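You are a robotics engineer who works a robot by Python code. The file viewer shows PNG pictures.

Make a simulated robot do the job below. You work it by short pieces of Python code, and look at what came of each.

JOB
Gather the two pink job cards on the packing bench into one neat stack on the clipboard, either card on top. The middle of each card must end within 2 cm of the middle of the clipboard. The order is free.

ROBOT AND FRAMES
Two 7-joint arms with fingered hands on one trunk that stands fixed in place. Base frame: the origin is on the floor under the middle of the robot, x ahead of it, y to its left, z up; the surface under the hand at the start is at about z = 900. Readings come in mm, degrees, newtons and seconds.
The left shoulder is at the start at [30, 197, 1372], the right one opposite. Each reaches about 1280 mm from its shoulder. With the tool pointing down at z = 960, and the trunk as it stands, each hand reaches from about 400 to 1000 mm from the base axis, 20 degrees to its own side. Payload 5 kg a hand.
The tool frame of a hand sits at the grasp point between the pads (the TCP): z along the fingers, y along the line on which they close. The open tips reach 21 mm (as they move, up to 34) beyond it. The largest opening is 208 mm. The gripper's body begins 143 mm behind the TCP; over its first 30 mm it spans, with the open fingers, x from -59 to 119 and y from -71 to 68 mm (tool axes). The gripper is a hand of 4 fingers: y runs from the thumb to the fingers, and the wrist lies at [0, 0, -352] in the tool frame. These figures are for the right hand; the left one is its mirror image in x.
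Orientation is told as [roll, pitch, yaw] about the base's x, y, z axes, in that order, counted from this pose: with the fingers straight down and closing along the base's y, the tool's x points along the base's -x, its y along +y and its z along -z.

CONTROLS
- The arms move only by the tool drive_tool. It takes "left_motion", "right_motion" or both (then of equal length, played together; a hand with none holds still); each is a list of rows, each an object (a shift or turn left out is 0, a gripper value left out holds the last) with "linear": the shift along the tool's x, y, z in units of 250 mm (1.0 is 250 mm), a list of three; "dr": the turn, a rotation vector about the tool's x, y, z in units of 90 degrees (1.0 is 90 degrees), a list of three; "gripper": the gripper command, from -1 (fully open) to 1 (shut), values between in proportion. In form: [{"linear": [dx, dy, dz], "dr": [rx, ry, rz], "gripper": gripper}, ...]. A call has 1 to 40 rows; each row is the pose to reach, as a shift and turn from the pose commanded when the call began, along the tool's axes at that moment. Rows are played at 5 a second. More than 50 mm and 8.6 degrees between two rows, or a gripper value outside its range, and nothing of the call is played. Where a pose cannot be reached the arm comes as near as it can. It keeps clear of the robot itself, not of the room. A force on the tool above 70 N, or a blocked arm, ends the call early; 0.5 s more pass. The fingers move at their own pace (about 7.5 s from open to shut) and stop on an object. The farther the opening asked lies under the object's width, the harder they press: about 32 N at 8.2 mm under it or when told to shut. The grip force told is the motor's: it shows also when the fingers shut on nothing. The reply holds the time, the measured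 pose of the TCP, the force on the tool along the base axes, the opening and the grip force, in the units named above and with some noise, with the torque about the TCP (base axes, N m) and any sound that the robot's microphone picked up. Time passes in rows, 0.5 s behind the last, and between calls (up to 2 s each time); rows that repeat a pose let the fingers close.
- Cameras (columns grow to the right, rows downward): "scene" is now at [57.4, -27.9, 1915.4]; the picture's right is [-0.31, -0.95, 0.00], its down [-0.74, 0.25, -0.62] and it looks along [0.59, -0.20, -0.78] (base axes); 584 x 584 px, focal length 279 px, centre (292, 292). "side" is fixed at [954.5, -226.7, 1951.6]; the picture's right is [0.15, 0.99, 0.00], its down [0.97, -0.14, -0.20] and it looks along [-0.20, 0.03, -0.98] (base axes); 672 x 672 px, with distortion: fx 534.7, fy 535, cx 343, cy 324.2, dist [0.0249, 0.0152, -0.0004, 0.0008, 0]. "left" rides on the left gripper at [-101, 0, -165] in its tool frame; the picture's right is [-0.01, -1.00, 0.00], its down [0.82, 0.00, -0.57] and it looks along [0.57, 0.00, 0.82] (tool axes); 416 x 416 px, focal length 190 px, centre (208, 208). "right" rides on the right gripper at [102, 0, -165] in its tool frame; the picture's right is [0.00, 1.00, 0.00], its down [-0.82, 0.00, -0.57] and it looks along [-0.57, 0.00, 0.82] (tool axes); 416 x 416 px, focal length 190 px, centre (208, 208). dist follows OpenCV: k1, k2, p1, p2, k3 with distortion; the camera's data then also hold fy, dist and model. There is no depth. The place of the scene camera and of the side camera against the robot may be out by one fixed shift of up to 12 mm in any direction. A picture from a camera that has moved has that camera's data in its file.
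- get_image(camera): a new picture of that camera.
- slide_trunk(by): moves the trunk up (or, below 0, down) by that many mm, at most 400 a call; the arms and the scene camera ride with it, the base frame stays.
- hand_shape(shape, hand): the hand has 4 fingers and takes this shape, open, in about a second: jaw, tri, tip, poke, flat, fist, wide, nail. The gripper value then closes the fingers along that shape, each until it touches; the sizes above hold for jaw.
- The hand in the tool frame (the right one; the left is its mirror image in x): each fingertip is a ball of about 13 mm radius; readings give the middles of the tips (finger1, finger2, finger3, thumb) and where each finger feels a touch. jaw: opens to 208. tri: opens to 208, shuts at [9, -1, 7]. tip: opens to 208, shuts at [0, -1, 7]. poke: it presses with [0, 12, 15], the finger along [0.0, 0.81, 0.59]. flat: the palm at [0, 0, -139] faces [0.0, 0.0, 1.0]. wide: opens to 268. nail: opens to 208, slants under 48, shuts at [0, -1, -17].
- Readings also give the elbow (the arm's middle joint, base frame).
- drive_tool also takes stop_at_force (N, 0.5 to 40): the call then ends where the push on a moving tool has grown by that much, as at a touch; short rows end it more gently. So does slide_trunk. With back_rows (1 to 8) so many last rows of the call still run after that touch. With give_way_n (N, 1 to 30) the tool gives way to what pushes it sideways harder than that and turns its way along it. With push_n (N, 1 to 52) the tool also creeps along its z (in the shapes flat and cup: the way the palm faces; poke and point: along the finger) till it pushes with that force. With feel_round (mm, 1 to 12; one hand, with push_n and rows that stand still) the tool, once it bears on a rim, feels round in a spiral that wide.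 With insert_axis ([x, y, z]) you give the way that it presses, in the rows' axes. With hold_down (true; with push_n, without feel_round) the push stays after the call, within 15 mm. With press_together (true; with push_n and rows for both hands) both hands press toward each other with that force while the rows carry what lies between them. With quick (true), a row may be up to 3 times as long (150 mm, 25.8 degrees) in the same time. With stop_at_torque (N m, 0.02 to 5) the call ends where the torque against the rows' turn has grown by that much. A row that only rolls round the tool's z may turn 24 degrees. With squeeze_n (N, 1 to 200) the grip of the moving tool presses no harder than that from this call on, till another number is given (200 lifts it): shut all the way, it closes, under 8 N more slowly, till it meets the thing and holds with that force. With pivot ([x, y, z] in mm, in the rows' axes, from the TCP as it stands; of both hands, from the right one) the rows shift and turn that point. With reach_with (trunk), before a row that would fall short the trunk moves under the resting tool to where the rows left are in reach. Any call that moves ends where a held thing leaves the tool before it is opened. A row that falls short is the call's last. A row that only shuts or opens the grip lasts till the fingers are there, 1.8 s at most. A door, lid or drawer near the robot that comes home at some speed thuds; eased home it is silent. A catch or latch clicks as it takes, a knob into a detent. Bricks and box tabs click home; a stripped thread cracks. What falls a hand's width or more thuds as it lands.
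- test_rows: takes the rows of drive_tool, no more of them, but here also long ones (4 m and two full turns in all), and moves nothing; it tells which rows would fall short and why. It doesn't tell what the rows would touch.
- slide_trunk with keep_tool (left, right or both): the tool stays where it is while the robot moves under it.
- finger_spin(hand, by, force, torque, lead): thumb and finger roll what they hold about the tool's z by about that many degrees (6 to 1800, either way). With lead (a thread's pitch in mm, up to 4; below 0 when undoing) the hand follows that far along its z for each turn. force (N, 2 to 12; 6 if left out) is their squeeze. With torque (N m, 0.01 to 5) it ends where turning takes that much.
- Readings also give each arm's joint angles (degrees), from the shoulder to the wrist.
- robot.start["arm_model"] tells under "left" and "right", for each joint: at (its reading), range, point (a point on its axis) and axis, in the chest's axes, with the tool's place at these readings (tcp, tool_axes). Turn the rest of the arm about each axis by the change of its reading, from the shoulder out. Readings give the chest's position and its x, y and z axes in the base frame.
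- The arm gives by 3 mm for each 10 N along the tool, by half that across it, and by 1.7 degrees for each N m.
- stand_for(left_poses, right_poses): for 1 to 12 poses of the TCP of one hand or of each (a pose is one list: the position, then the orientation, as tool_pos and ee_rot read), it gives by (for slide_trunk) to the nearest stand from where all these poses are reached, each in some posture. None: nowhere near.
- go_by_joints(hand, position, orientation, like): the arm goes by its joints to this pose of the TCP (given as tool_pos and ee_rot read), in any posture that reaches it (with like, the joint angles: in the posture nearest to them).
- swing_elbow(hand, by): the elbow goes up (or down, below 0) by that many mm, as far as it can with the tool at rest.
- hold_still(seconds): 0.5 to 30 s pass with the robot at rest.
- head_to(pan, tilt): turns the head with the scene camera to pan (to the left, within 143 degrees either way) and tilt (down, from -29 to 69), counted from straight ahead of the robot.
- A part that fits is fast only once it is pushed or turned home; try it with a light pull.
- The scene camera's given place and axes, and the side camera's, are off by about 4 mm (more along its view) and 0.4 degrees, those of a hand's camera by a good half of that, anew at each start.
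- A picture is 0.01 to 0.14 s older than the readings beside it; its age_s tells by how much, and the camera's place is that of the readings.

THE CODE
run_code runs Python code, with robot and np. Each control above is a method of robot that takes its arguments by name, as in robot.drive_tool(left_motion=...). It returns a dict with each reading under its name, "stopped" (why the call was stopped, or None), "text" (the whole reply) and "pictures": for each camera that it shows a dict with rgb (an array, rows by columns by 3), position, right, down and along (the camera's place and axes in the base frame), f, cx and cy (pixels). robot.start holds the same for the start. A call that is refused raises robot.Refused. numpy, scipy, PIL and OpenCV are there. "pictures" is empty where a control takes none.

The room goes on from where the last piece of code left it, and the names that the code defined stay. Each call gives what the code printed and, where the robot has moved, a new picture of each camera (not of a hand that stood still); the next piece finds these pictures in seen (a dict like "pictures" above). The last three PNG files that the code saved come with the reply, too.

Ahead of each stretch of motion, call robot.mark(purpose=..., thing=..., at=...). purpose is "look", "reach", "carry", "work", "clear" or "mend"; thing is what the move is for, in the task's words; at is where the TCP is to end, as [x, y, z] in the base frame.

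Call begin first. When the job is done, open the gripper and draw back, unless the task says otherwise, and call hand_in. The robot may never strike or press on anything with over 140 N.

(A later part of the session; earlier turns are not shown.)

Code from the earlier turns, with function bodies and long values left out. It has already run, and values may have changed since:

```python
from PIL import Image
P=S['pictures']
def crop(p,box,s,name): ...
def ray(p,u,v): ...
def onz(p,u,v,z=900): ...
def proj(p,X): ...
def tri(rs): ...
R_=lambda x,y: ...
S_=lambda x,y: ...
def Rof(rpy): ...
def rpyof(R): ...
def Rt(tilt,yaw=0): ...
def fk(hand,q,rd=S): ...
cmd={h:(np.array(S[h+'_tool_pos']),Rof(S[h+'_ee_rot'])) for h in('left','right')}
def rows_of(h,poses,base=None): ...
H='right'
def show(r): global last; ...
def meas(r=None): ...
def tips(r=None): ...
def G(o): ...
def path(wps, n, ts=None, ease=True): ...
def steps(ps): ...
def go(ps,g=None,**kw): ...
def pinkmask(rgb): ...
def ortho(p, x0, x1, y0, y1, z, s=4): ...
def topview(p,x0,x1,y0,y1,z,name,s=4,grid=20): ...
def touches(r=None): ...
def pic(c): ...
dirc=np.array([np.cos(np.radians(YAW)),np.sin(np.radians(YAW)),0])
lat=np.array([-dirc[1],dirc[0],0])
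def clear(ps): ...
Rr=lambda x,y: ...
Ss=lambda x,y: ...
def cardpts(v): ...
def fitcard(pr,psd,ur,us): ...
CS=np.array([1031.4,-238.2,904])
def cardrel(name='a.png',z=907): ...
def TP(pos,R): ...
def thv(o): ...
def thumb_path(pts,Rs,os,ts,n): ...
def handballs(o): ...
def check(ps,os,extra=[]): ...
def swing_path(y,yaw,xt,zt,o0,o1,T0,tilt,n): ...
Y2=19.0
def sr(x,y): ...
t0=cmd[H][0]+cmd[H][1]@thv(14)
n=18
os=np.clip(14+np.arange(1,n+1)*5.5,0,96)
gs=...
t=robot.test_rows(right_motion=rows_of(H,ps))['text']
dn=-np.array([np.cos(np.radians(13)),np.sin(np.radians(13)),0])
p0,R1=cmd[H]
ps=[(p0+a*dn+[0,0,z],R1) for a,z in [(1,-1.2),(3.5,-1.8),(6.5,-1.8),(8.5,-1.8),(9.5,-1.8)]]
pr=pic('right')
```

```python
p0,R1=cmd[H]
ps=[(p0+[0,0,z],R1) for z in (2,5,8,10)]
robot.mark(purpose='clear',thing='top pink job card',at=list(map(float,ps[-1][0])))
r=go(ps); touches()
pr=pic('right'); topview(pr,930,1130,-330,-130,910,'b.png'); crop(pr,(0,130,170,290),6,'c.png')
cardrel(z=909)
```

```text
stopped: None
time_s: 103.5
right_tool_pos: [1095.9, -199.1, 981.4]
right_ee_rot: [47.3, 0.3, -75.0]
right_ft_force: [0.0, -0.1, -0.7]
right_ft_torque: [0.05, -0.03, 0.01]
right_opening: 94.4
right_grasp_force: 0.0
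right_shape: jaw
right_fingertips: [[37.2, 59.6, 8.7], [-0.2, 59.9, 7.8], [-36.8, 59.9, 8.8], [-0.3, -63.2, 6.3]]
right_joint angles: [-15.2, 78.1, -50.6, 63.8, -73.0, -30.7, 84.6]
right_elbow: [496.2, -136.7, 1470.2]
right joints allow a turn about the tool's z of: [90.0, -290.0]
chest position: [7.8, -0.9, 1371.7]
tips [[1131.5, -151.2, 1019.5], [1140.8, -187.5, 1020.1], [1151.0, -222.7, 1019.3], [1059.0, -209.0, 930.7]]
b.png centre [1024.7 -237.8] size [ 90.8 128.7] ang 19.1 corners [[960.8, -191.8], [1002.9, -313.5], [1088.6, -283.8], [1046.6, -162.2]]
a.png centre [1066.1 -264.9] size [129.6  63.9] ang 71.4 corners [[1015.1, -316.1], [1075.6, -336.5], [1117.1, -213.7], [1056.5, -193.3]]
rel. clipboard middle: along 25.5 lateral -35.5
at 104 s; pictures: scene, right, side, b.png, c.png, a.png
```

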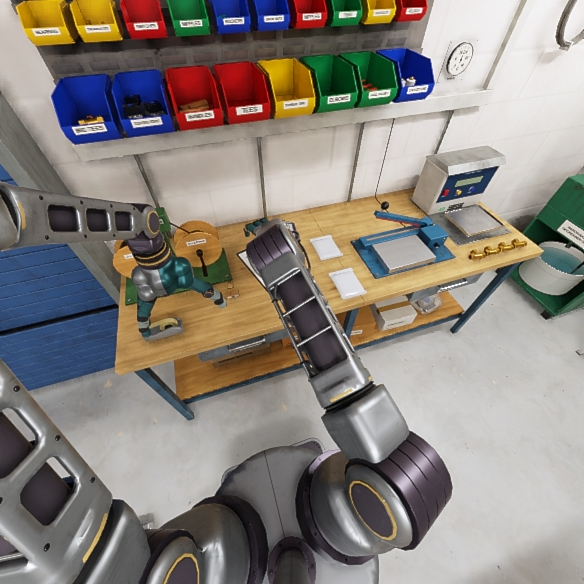

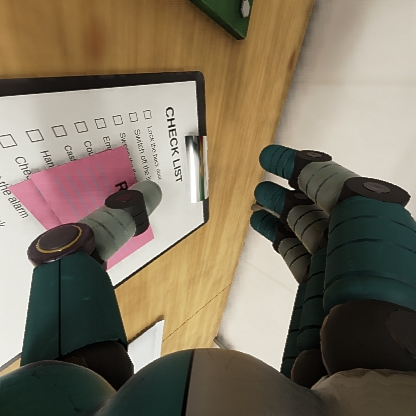

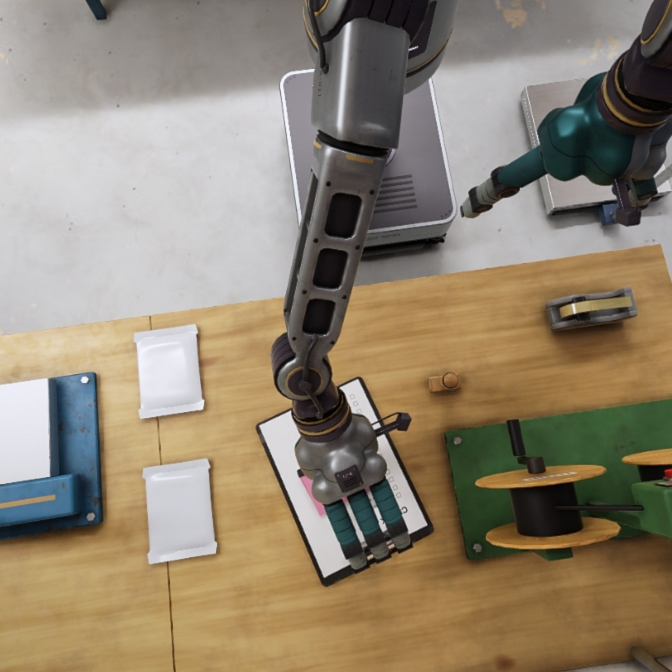

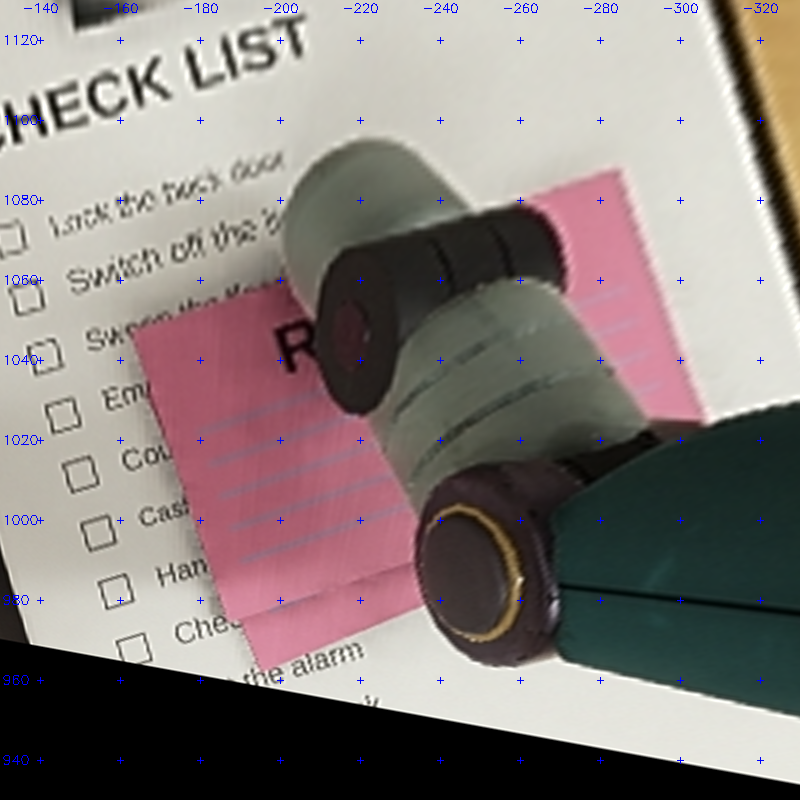

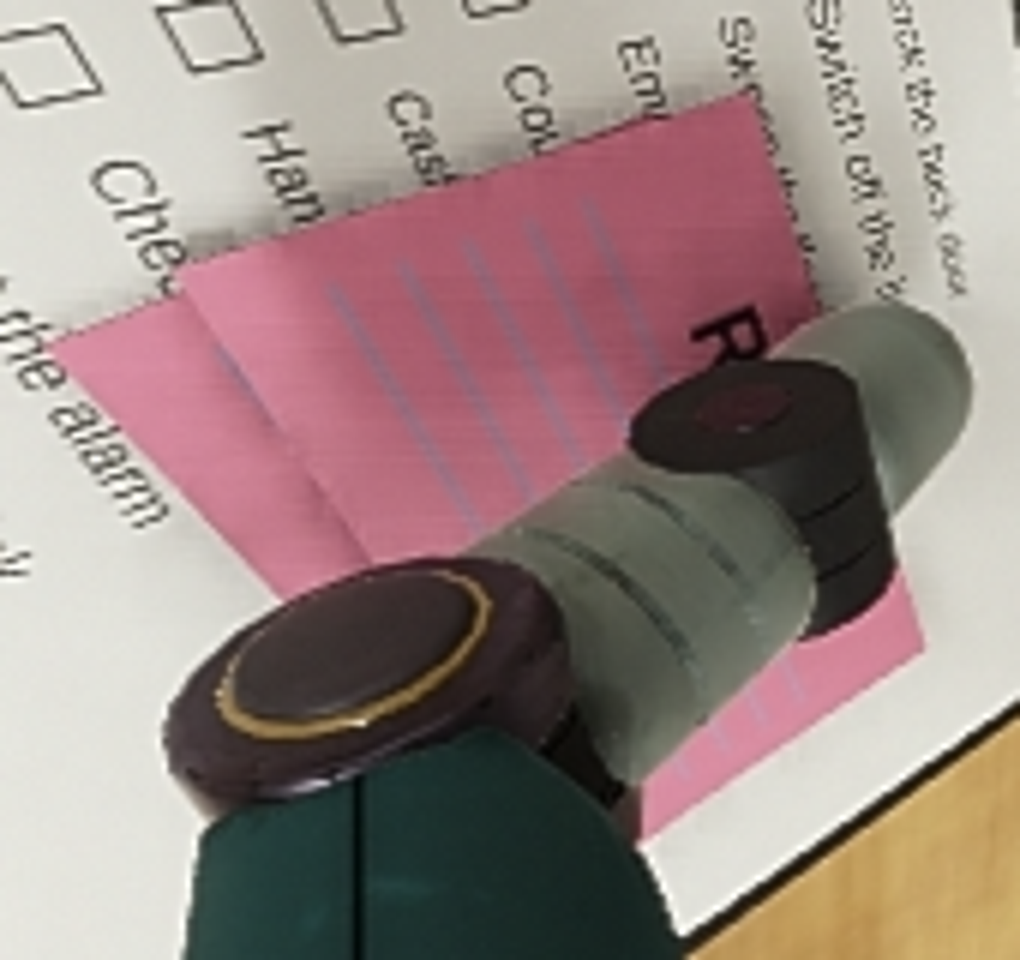

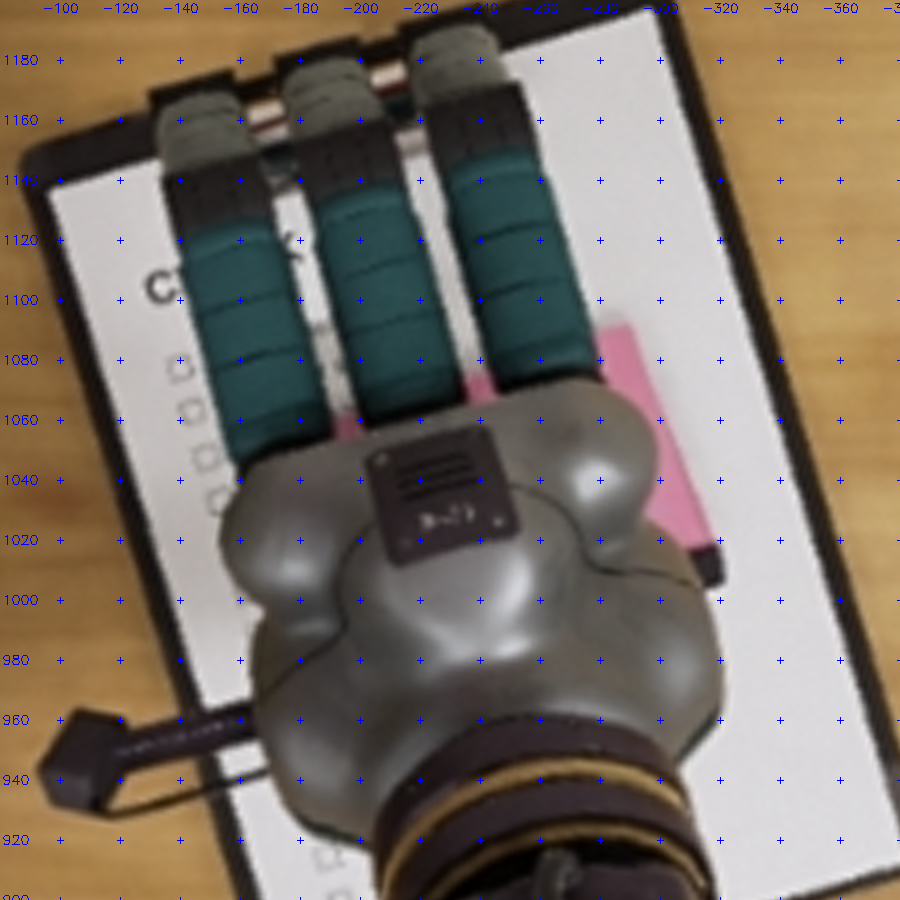

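```python
p0,R1=cmd[H]; print(p0+R1@thv(96))
pts=[(1062,-210,933),(1068,-208.8,933.5),(1074,-207.6,932),(1077.5,-207,928),(1078.5,-207,923.5),(1078,-207,921),(1076,-207.8,920.6),(1073,-208.7,920.6),(1069.5,-209.7,920.6),(1066,-210.7,920.6),(1063,-211.6,920.6),(1061,-212.2,920.6)]
ps=[(np.array(q)-R1@thv(96),R1) for q in pts]
robot.mark(purpose='mend',thing='top pink job card',at=list(map(float,ps[-1][0])))
r=go(ps); touches()
pr=pic('right'); topview(pr,930,1130,-330,-130,910,'b.png'); crop(pr,(0,130,170,290),6,'c.png')
cardrel(z=909)
```

```text
[1059.2 -211.   931.9]
stopped: None
time_s: 106.2
right_tool_pos: [1098.6, -201.5, 970.8]
right_ee_rot: [47.3, 0.3, -74.9]
right_ft_force: [-0.1, 0.6, 0.5]
right_ft_torque: [-0.05, -0.03, 0.0]
right_opening: 95.4
right_grasp_force: 0.0
right_shape: jaw
right_fingertips: [[37.2, 59.6, 8.7], [-0.2, 59.9, 7.8], [-36.8, 59.9, 8.8], [-0.8, -62.9, 5.6]]
right_touch: [-, -, -, [-4.1, -69.9, 22.4]]
right_joint angles: [-14.5, 79.3, -51.0, 62.6, -72.2, -30.9, 84.5]
right_elbow: [498.2, -135.3, 1460.0]
right joints allow a turn about the tool's z of: [90.0, -290.0]
chest position: [7.7, -1.0, 1371.9]
tips [[1134.2, -153.6, 1008.9], [1143.5, -189.8, 1009.5], [1153.7, -225.0, 1008.7], [1061.5, -212.1, 920.8]]
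touch rel (base axes) [  8.2  -1.1 -16.6] at [1069.7 -213.2  904.2]
b.png centre [1019.6 -241.4] size [ 77.7 130.7] ang 23.8 corners [[957.7, -197.3], [1010.5, -316.9], [1081.6, -285.5], [1028.8, -165.9]]
a.png centre [1050.1 -299. ] size [72.9 17.2] ang 23.7 corners [[1013.2, -305.8], [1020.2, -321.6], [1086.9, -292.2], [1080.0, -276.4]]
rel. clipboard middle: along 0.4 lateral -63.6
at 106 s; pictures: scene, right, side, b.png, c.png, a.png
```

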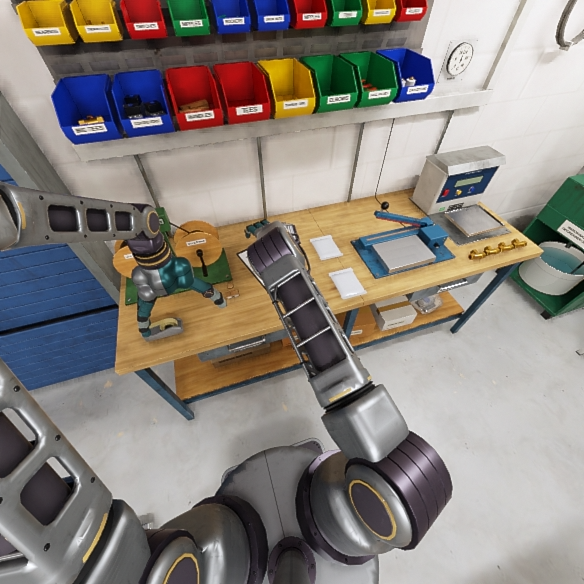

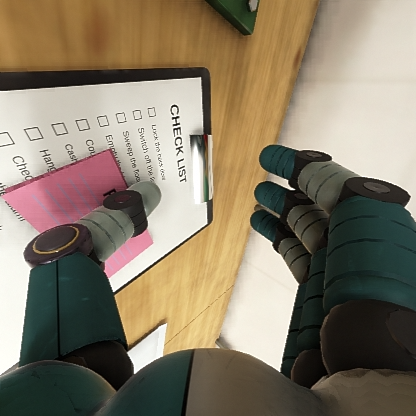

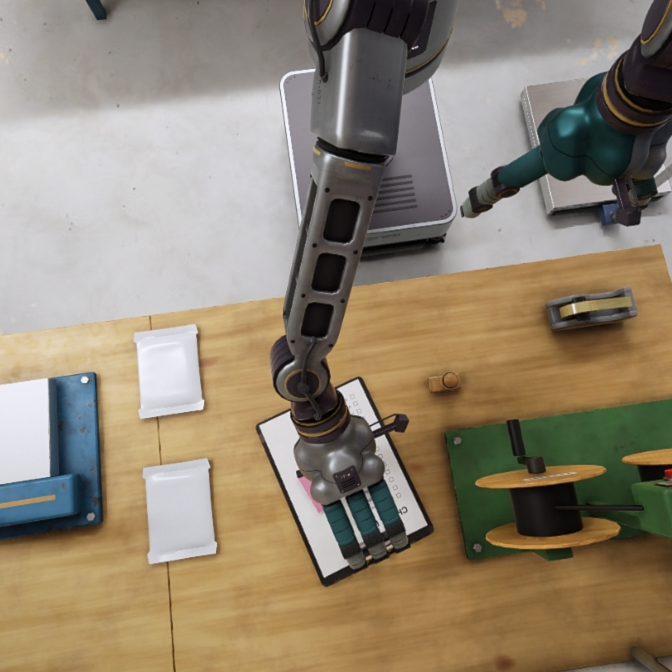

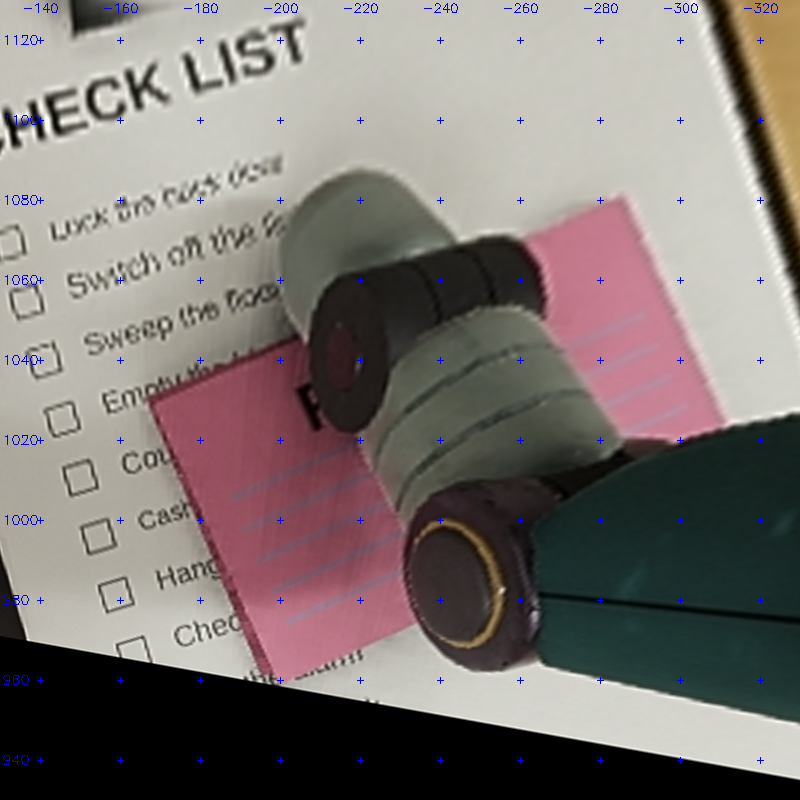

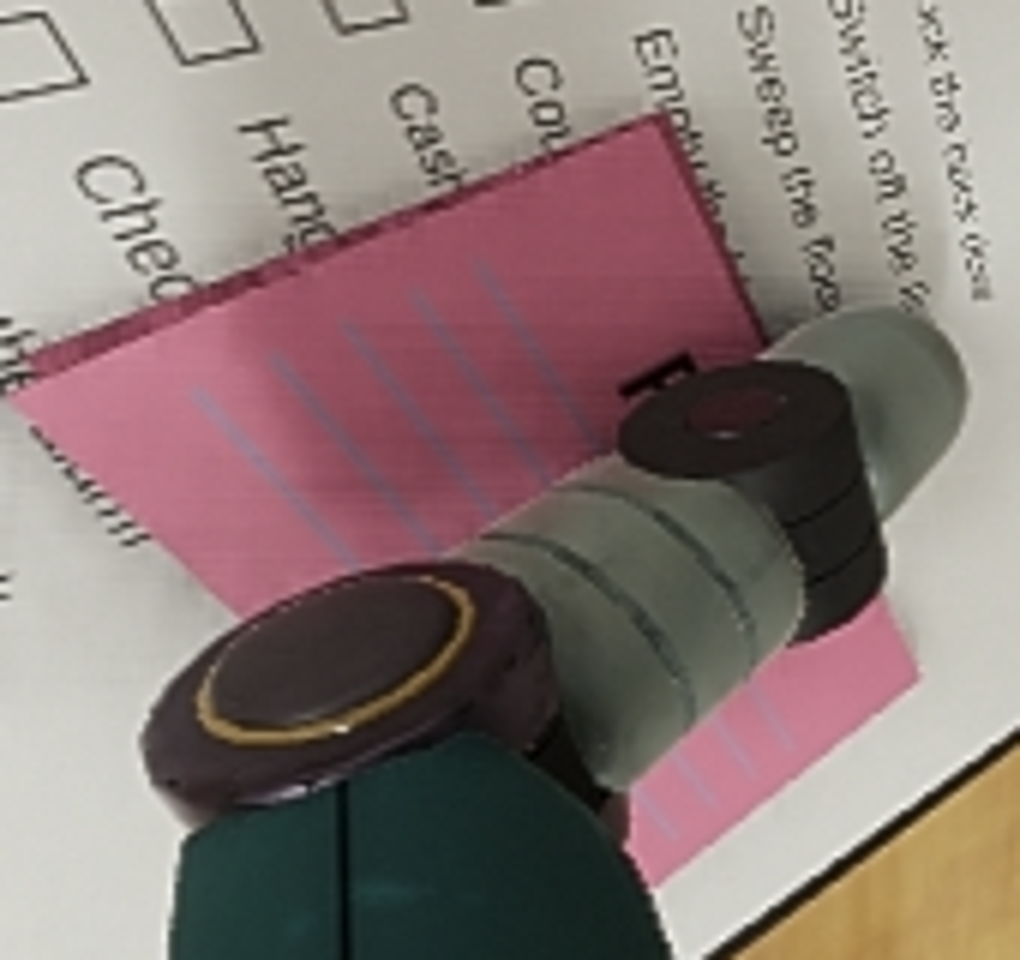

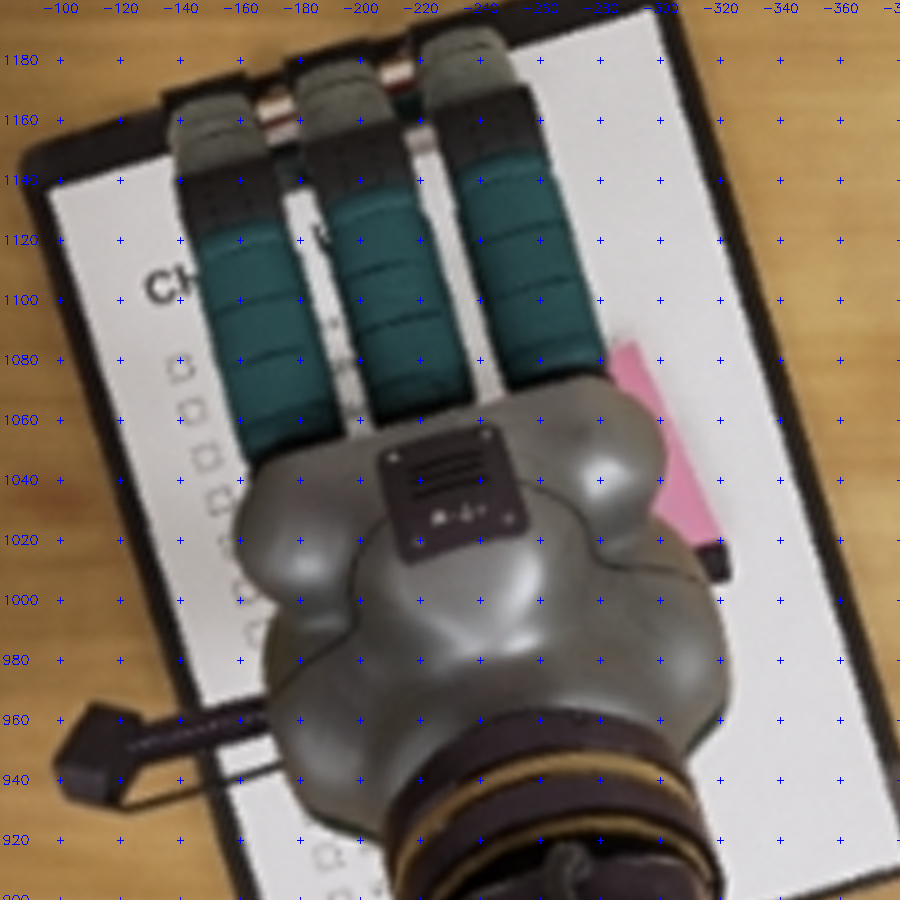

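```python
p0,R1=cmd[H]
ps=path([(p0+[4,1,28],R1),([1010,-290,1085],Rt(45,8)),([850,-440,1140],Rt(50,0))],21,ts=[0,.2,.55,1])
print(steps(ps)); t=robot.test_rows(right_motion=rows_of(H,ps))['text']; assert t.startswith('every'),t
robot.mark(purpose='clear',thing='stack of pink job cards',at=list(map(float,ps[-1][0])))
r=go(ps,[G(96)]*3+[-1]*18)
rc=cardrel(z=908)
print('distance',np.linalg.norm(np.array(rc[0])-CS[:2]))
crop(pic('scene'),(225,225,325,305),9,'b.png')
df=np.abs(pic('side')['rgb'].astype(int)-P['side']['rgb']).max(2); Image.fromarray(np.clip(df*3,0,255).astype('u1')).save('c.png')
```

```text
(np.float64(35.37244237336043), np.float64(1.7569469889497995))
stopped: None
time_s: 111.0
right_tool_pos: [850.0, -443.1, 1140.2]
right_ee_rot: [40.1, 0.1, -89.6]
right_ft_force: [0.2, 0.4, -0.7]
right_ft_torque: [0.03, 0.02, -0.02]
right_opening: 207.7
right_grasp_force: 0.0
right_shape: jaw
right_fingertips: [[37.0, 116.9, 8.5], [0.1, 117.3, 7.6], [-36.8, 117.0, 8.6], [0.1, -119.2, 6.1]]
right_joint angles: [-24.5, 49.3, -66.1, 103.4, -81.4, -36.1, 79.1]
right_elbow: [387.9, -186.4, 1692.5]
right joints allow a turn about the tool's z of: [90.0, -290.0]
chest position: [4.9, -0.4, 1370.9]
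tips [[944.6, -405.6, 1209.1], [944.6, -442.5, 1209.9], [945.3, -479.4, 1208.9], [762.8, -443.5, 1058.8]]
a.png centre [1023.6 -249.7] size [ 83.8 129.8] ang 23.0 corners [[959.7, -206.3], [1010.4, -325.8], [1087.6, -293.0], [1036.9, -173.6]]
rel. clipboard middle: along -10.7 lateral -8.7
distance 13.836205389153182
at 111 s; pictures: scene, right, side, a.png, b.png, c.png
```

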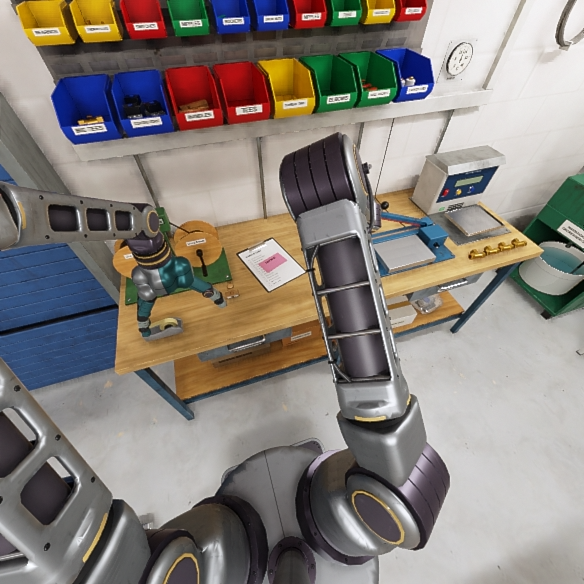

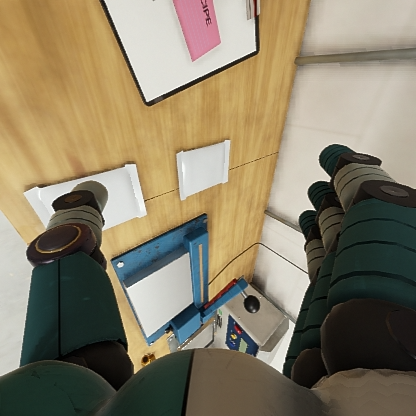

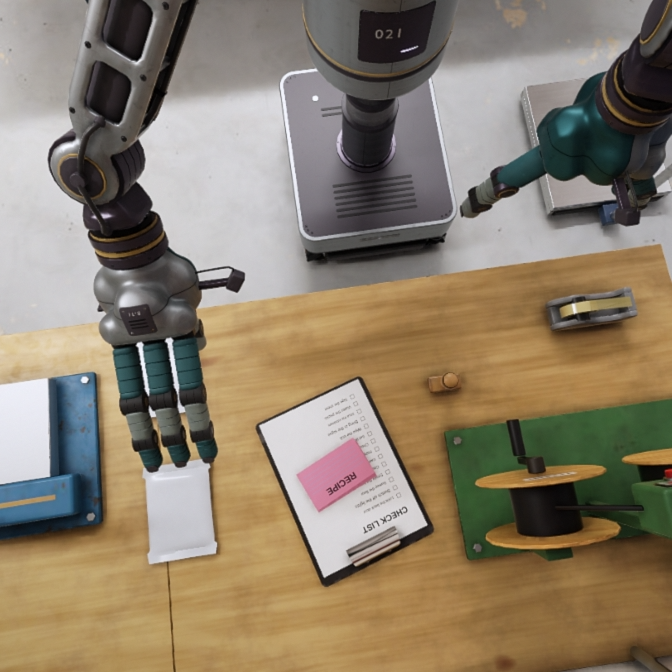

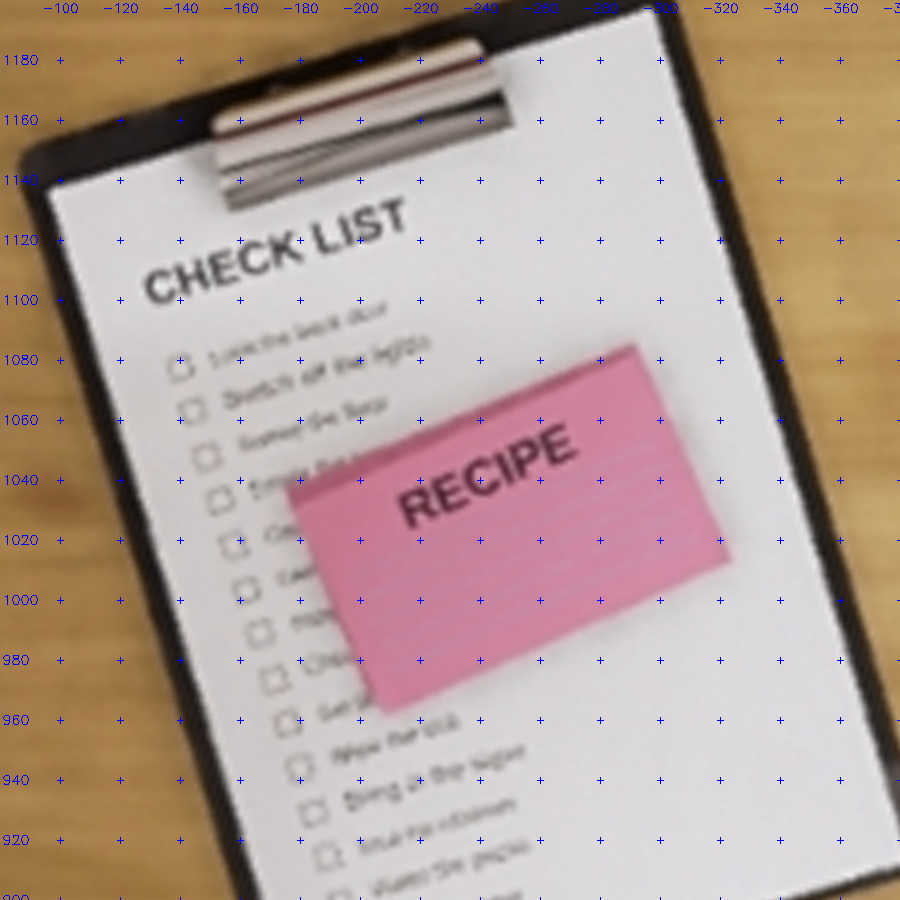

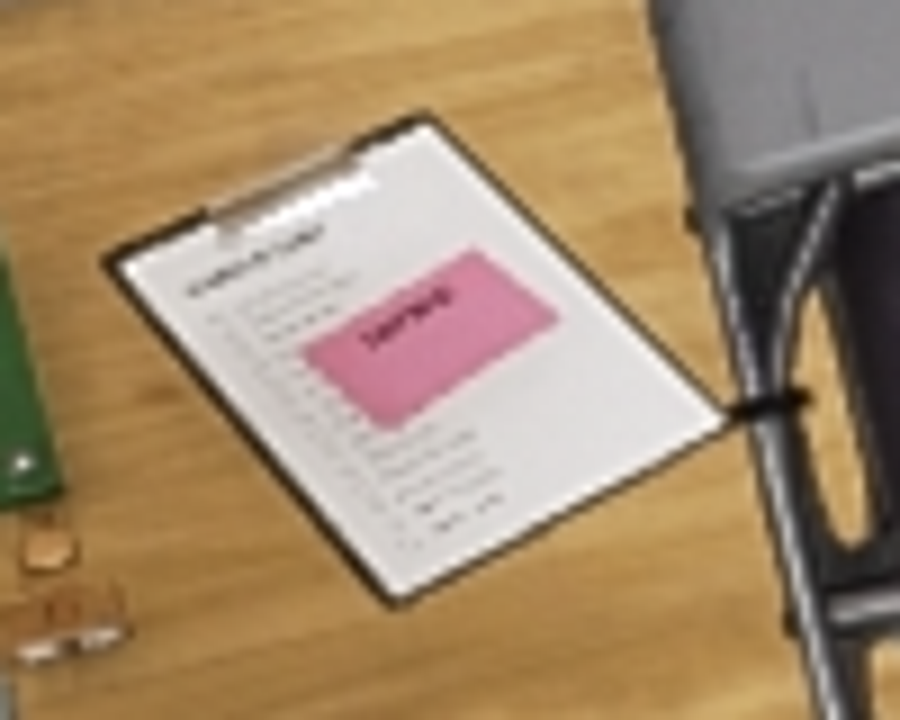

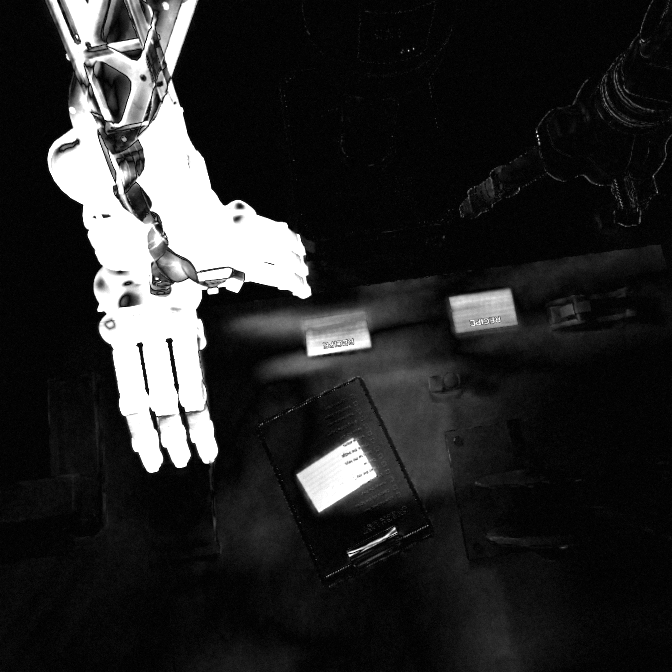

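```python
from scipy.ndimage import map_coordinates, gaussian_filter1d
def avg(c,k=6):
    ps_=[pic(c) for _ in range(k)]; q=dict(ps_[0]); q['rgb']=np.mean([x['rgb'] for x in ps_],0).astype('u1'); return q
def profile(p,c,n,t,a,bs,z,ch=1):
    X=c[None,None,:2]+a[:,None,None]*n[None,None,:2]+bs[None,:,None]*t[None,None,:2]
    U=np.array([proj(p,[x,y,z]) for x,y in X.reshape(-1,2)])-.5
    return map_coordinates(p['rgb'][...,ch].astype(float),[U[:,1],U[:,0]],order=3).reshape(len(a),len(bs)).mean(1)
def edges(p,c,n,t,lo,hi,bs,z,ch=1,thr=2):
    a=np.arange(lo,hi,.25); g=gaussian_filter1d(profile(p,c,n,t,a,np.array(bs,float),z,ch),2,order=1)*4
    return [(float(a[i]),round(float(g[i]))) for i in range(1,len(a)-1) if abs(g[i])>thr and abs(g[i])>=abs(g[i-1]) and abs(g[i])>abs(g[i+1])]
n3=np.array([np.cos(np.radians(23.5)),np.sin(np.radians(23.5)),0]); t3=np.array([-n3[1],n3[0],0])
def report(p):
    print('board near',edges(p,CS,dirc,lat,-170,-145,np.linspace(-90,90,15),904,0,6),'far',edges(p,CS,dirc,lat,150,170,[-95,-88,-80,-72,-65,65,72,80,88,95],904,0,6))
    print('board right',edges(p,CS,lat,dirc,-122,-98,np.linspace(-120,120,15),904,0,6),'left',edges(p,CS,lat,dirc,98,122,np.linspace(-120,120,15),904,0,6))
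    print('cards near',edges(p,CS,n3,t3,-62,-40,np.linspace(-55,40,15),908),'far',edges(p,CS,n3,t3,19,40,np.linspace(-55,40,15),908))
    print('cards right',edges(p,CS,t3,n3,-82,-60,np.linspace(-40,15,12),908),'left',edges(p,CS,t3,n3,45,66,np.linspace(-40,15,12),908))
report(avg('side'))
r=robot.hold_still(seconds=3); print(r['time_s'])
pa=avg('side'); report(pa)
topview(pa,940,1120,-335,-155,908,'a.png',s=5)
crop(avg('right'),(150,0,250,80),9,'b.png')
```

```text
board near [(-160.25, -37), (-156.0, 56)] far [(159.0, 28)]
board right [(-113.25, -41), (-105.25, 60)] left [(106.25, -53), (114.25, 30)]
cards near [(-57.75, -2), (-52.0, -17)] far [(24.25, -11), (29.5, 25)]
cards right [(-76.25, -3), (-71.5, -17)] left [(57.5, 16), (64.25, 3)]
114.0
board near [(-160.25, -37), (-156.0, 56)] far [(159.0, 28)]
board right [(-113.25, -41), (-105.25, 60)] left [(106.25, -53), (114.25, 30)]
cards near [(-57.25, -3), (-52.0, -17)] far [(24.25, -11), (29.5, 25)]
cards right [(-76.5, -3), (-71.5, -17)] left [(57.5, 16), (64.25, 3)]
a.png centre [1023.9 -249.3] size [ 83.6 130. ] ang 23.4 corners [[959.7, -206.3], [1011.4, -325.6], [1088.1, -292.3], [1036.4, -173.1]]
at 114 s; pictures: scene, side, a.png, b.png
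```

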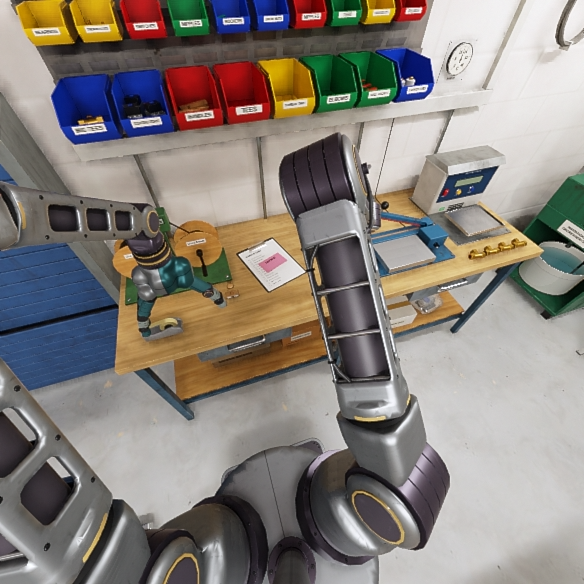

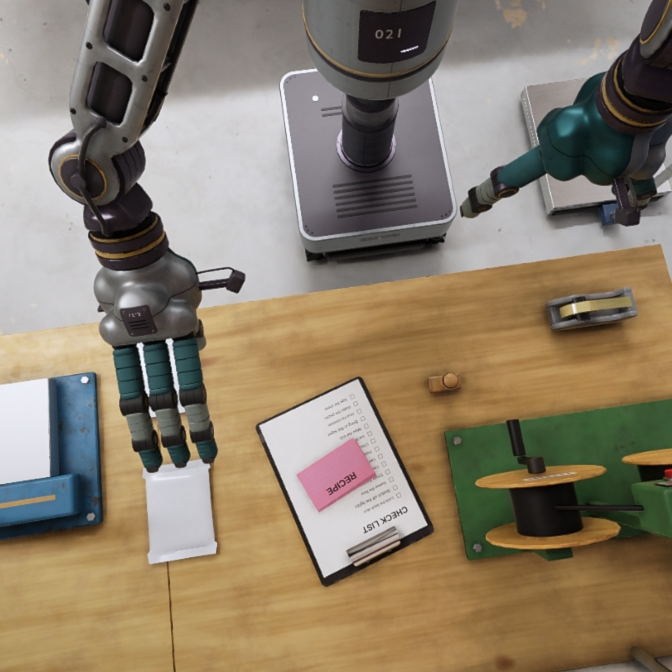

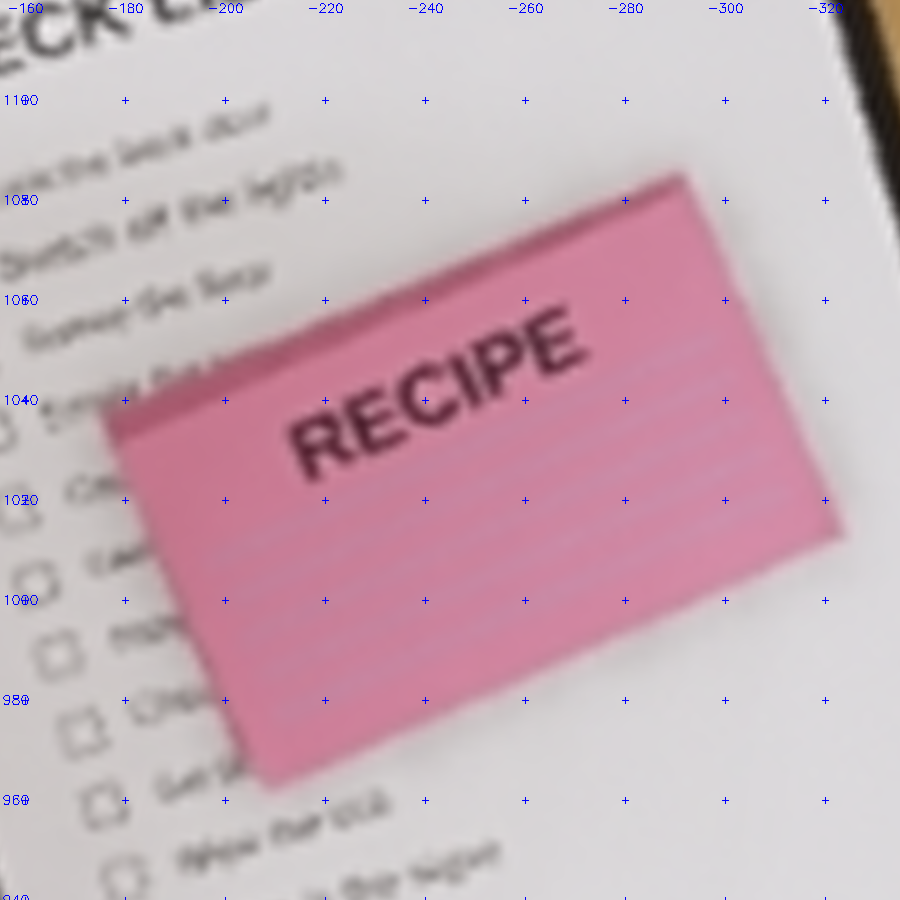

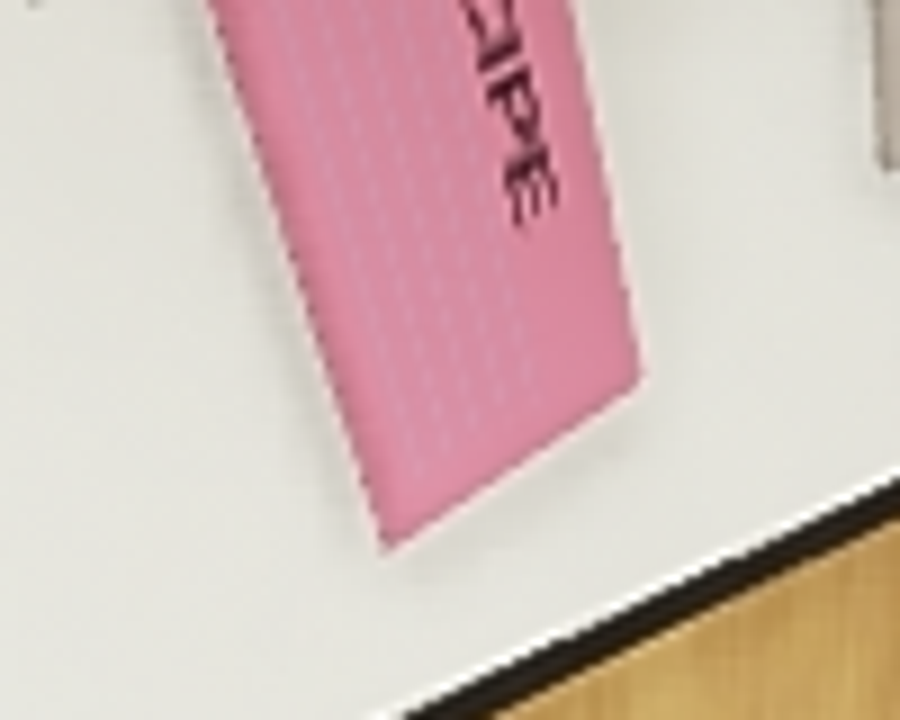

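Request:
hand_in()

```text
Handed in.
```

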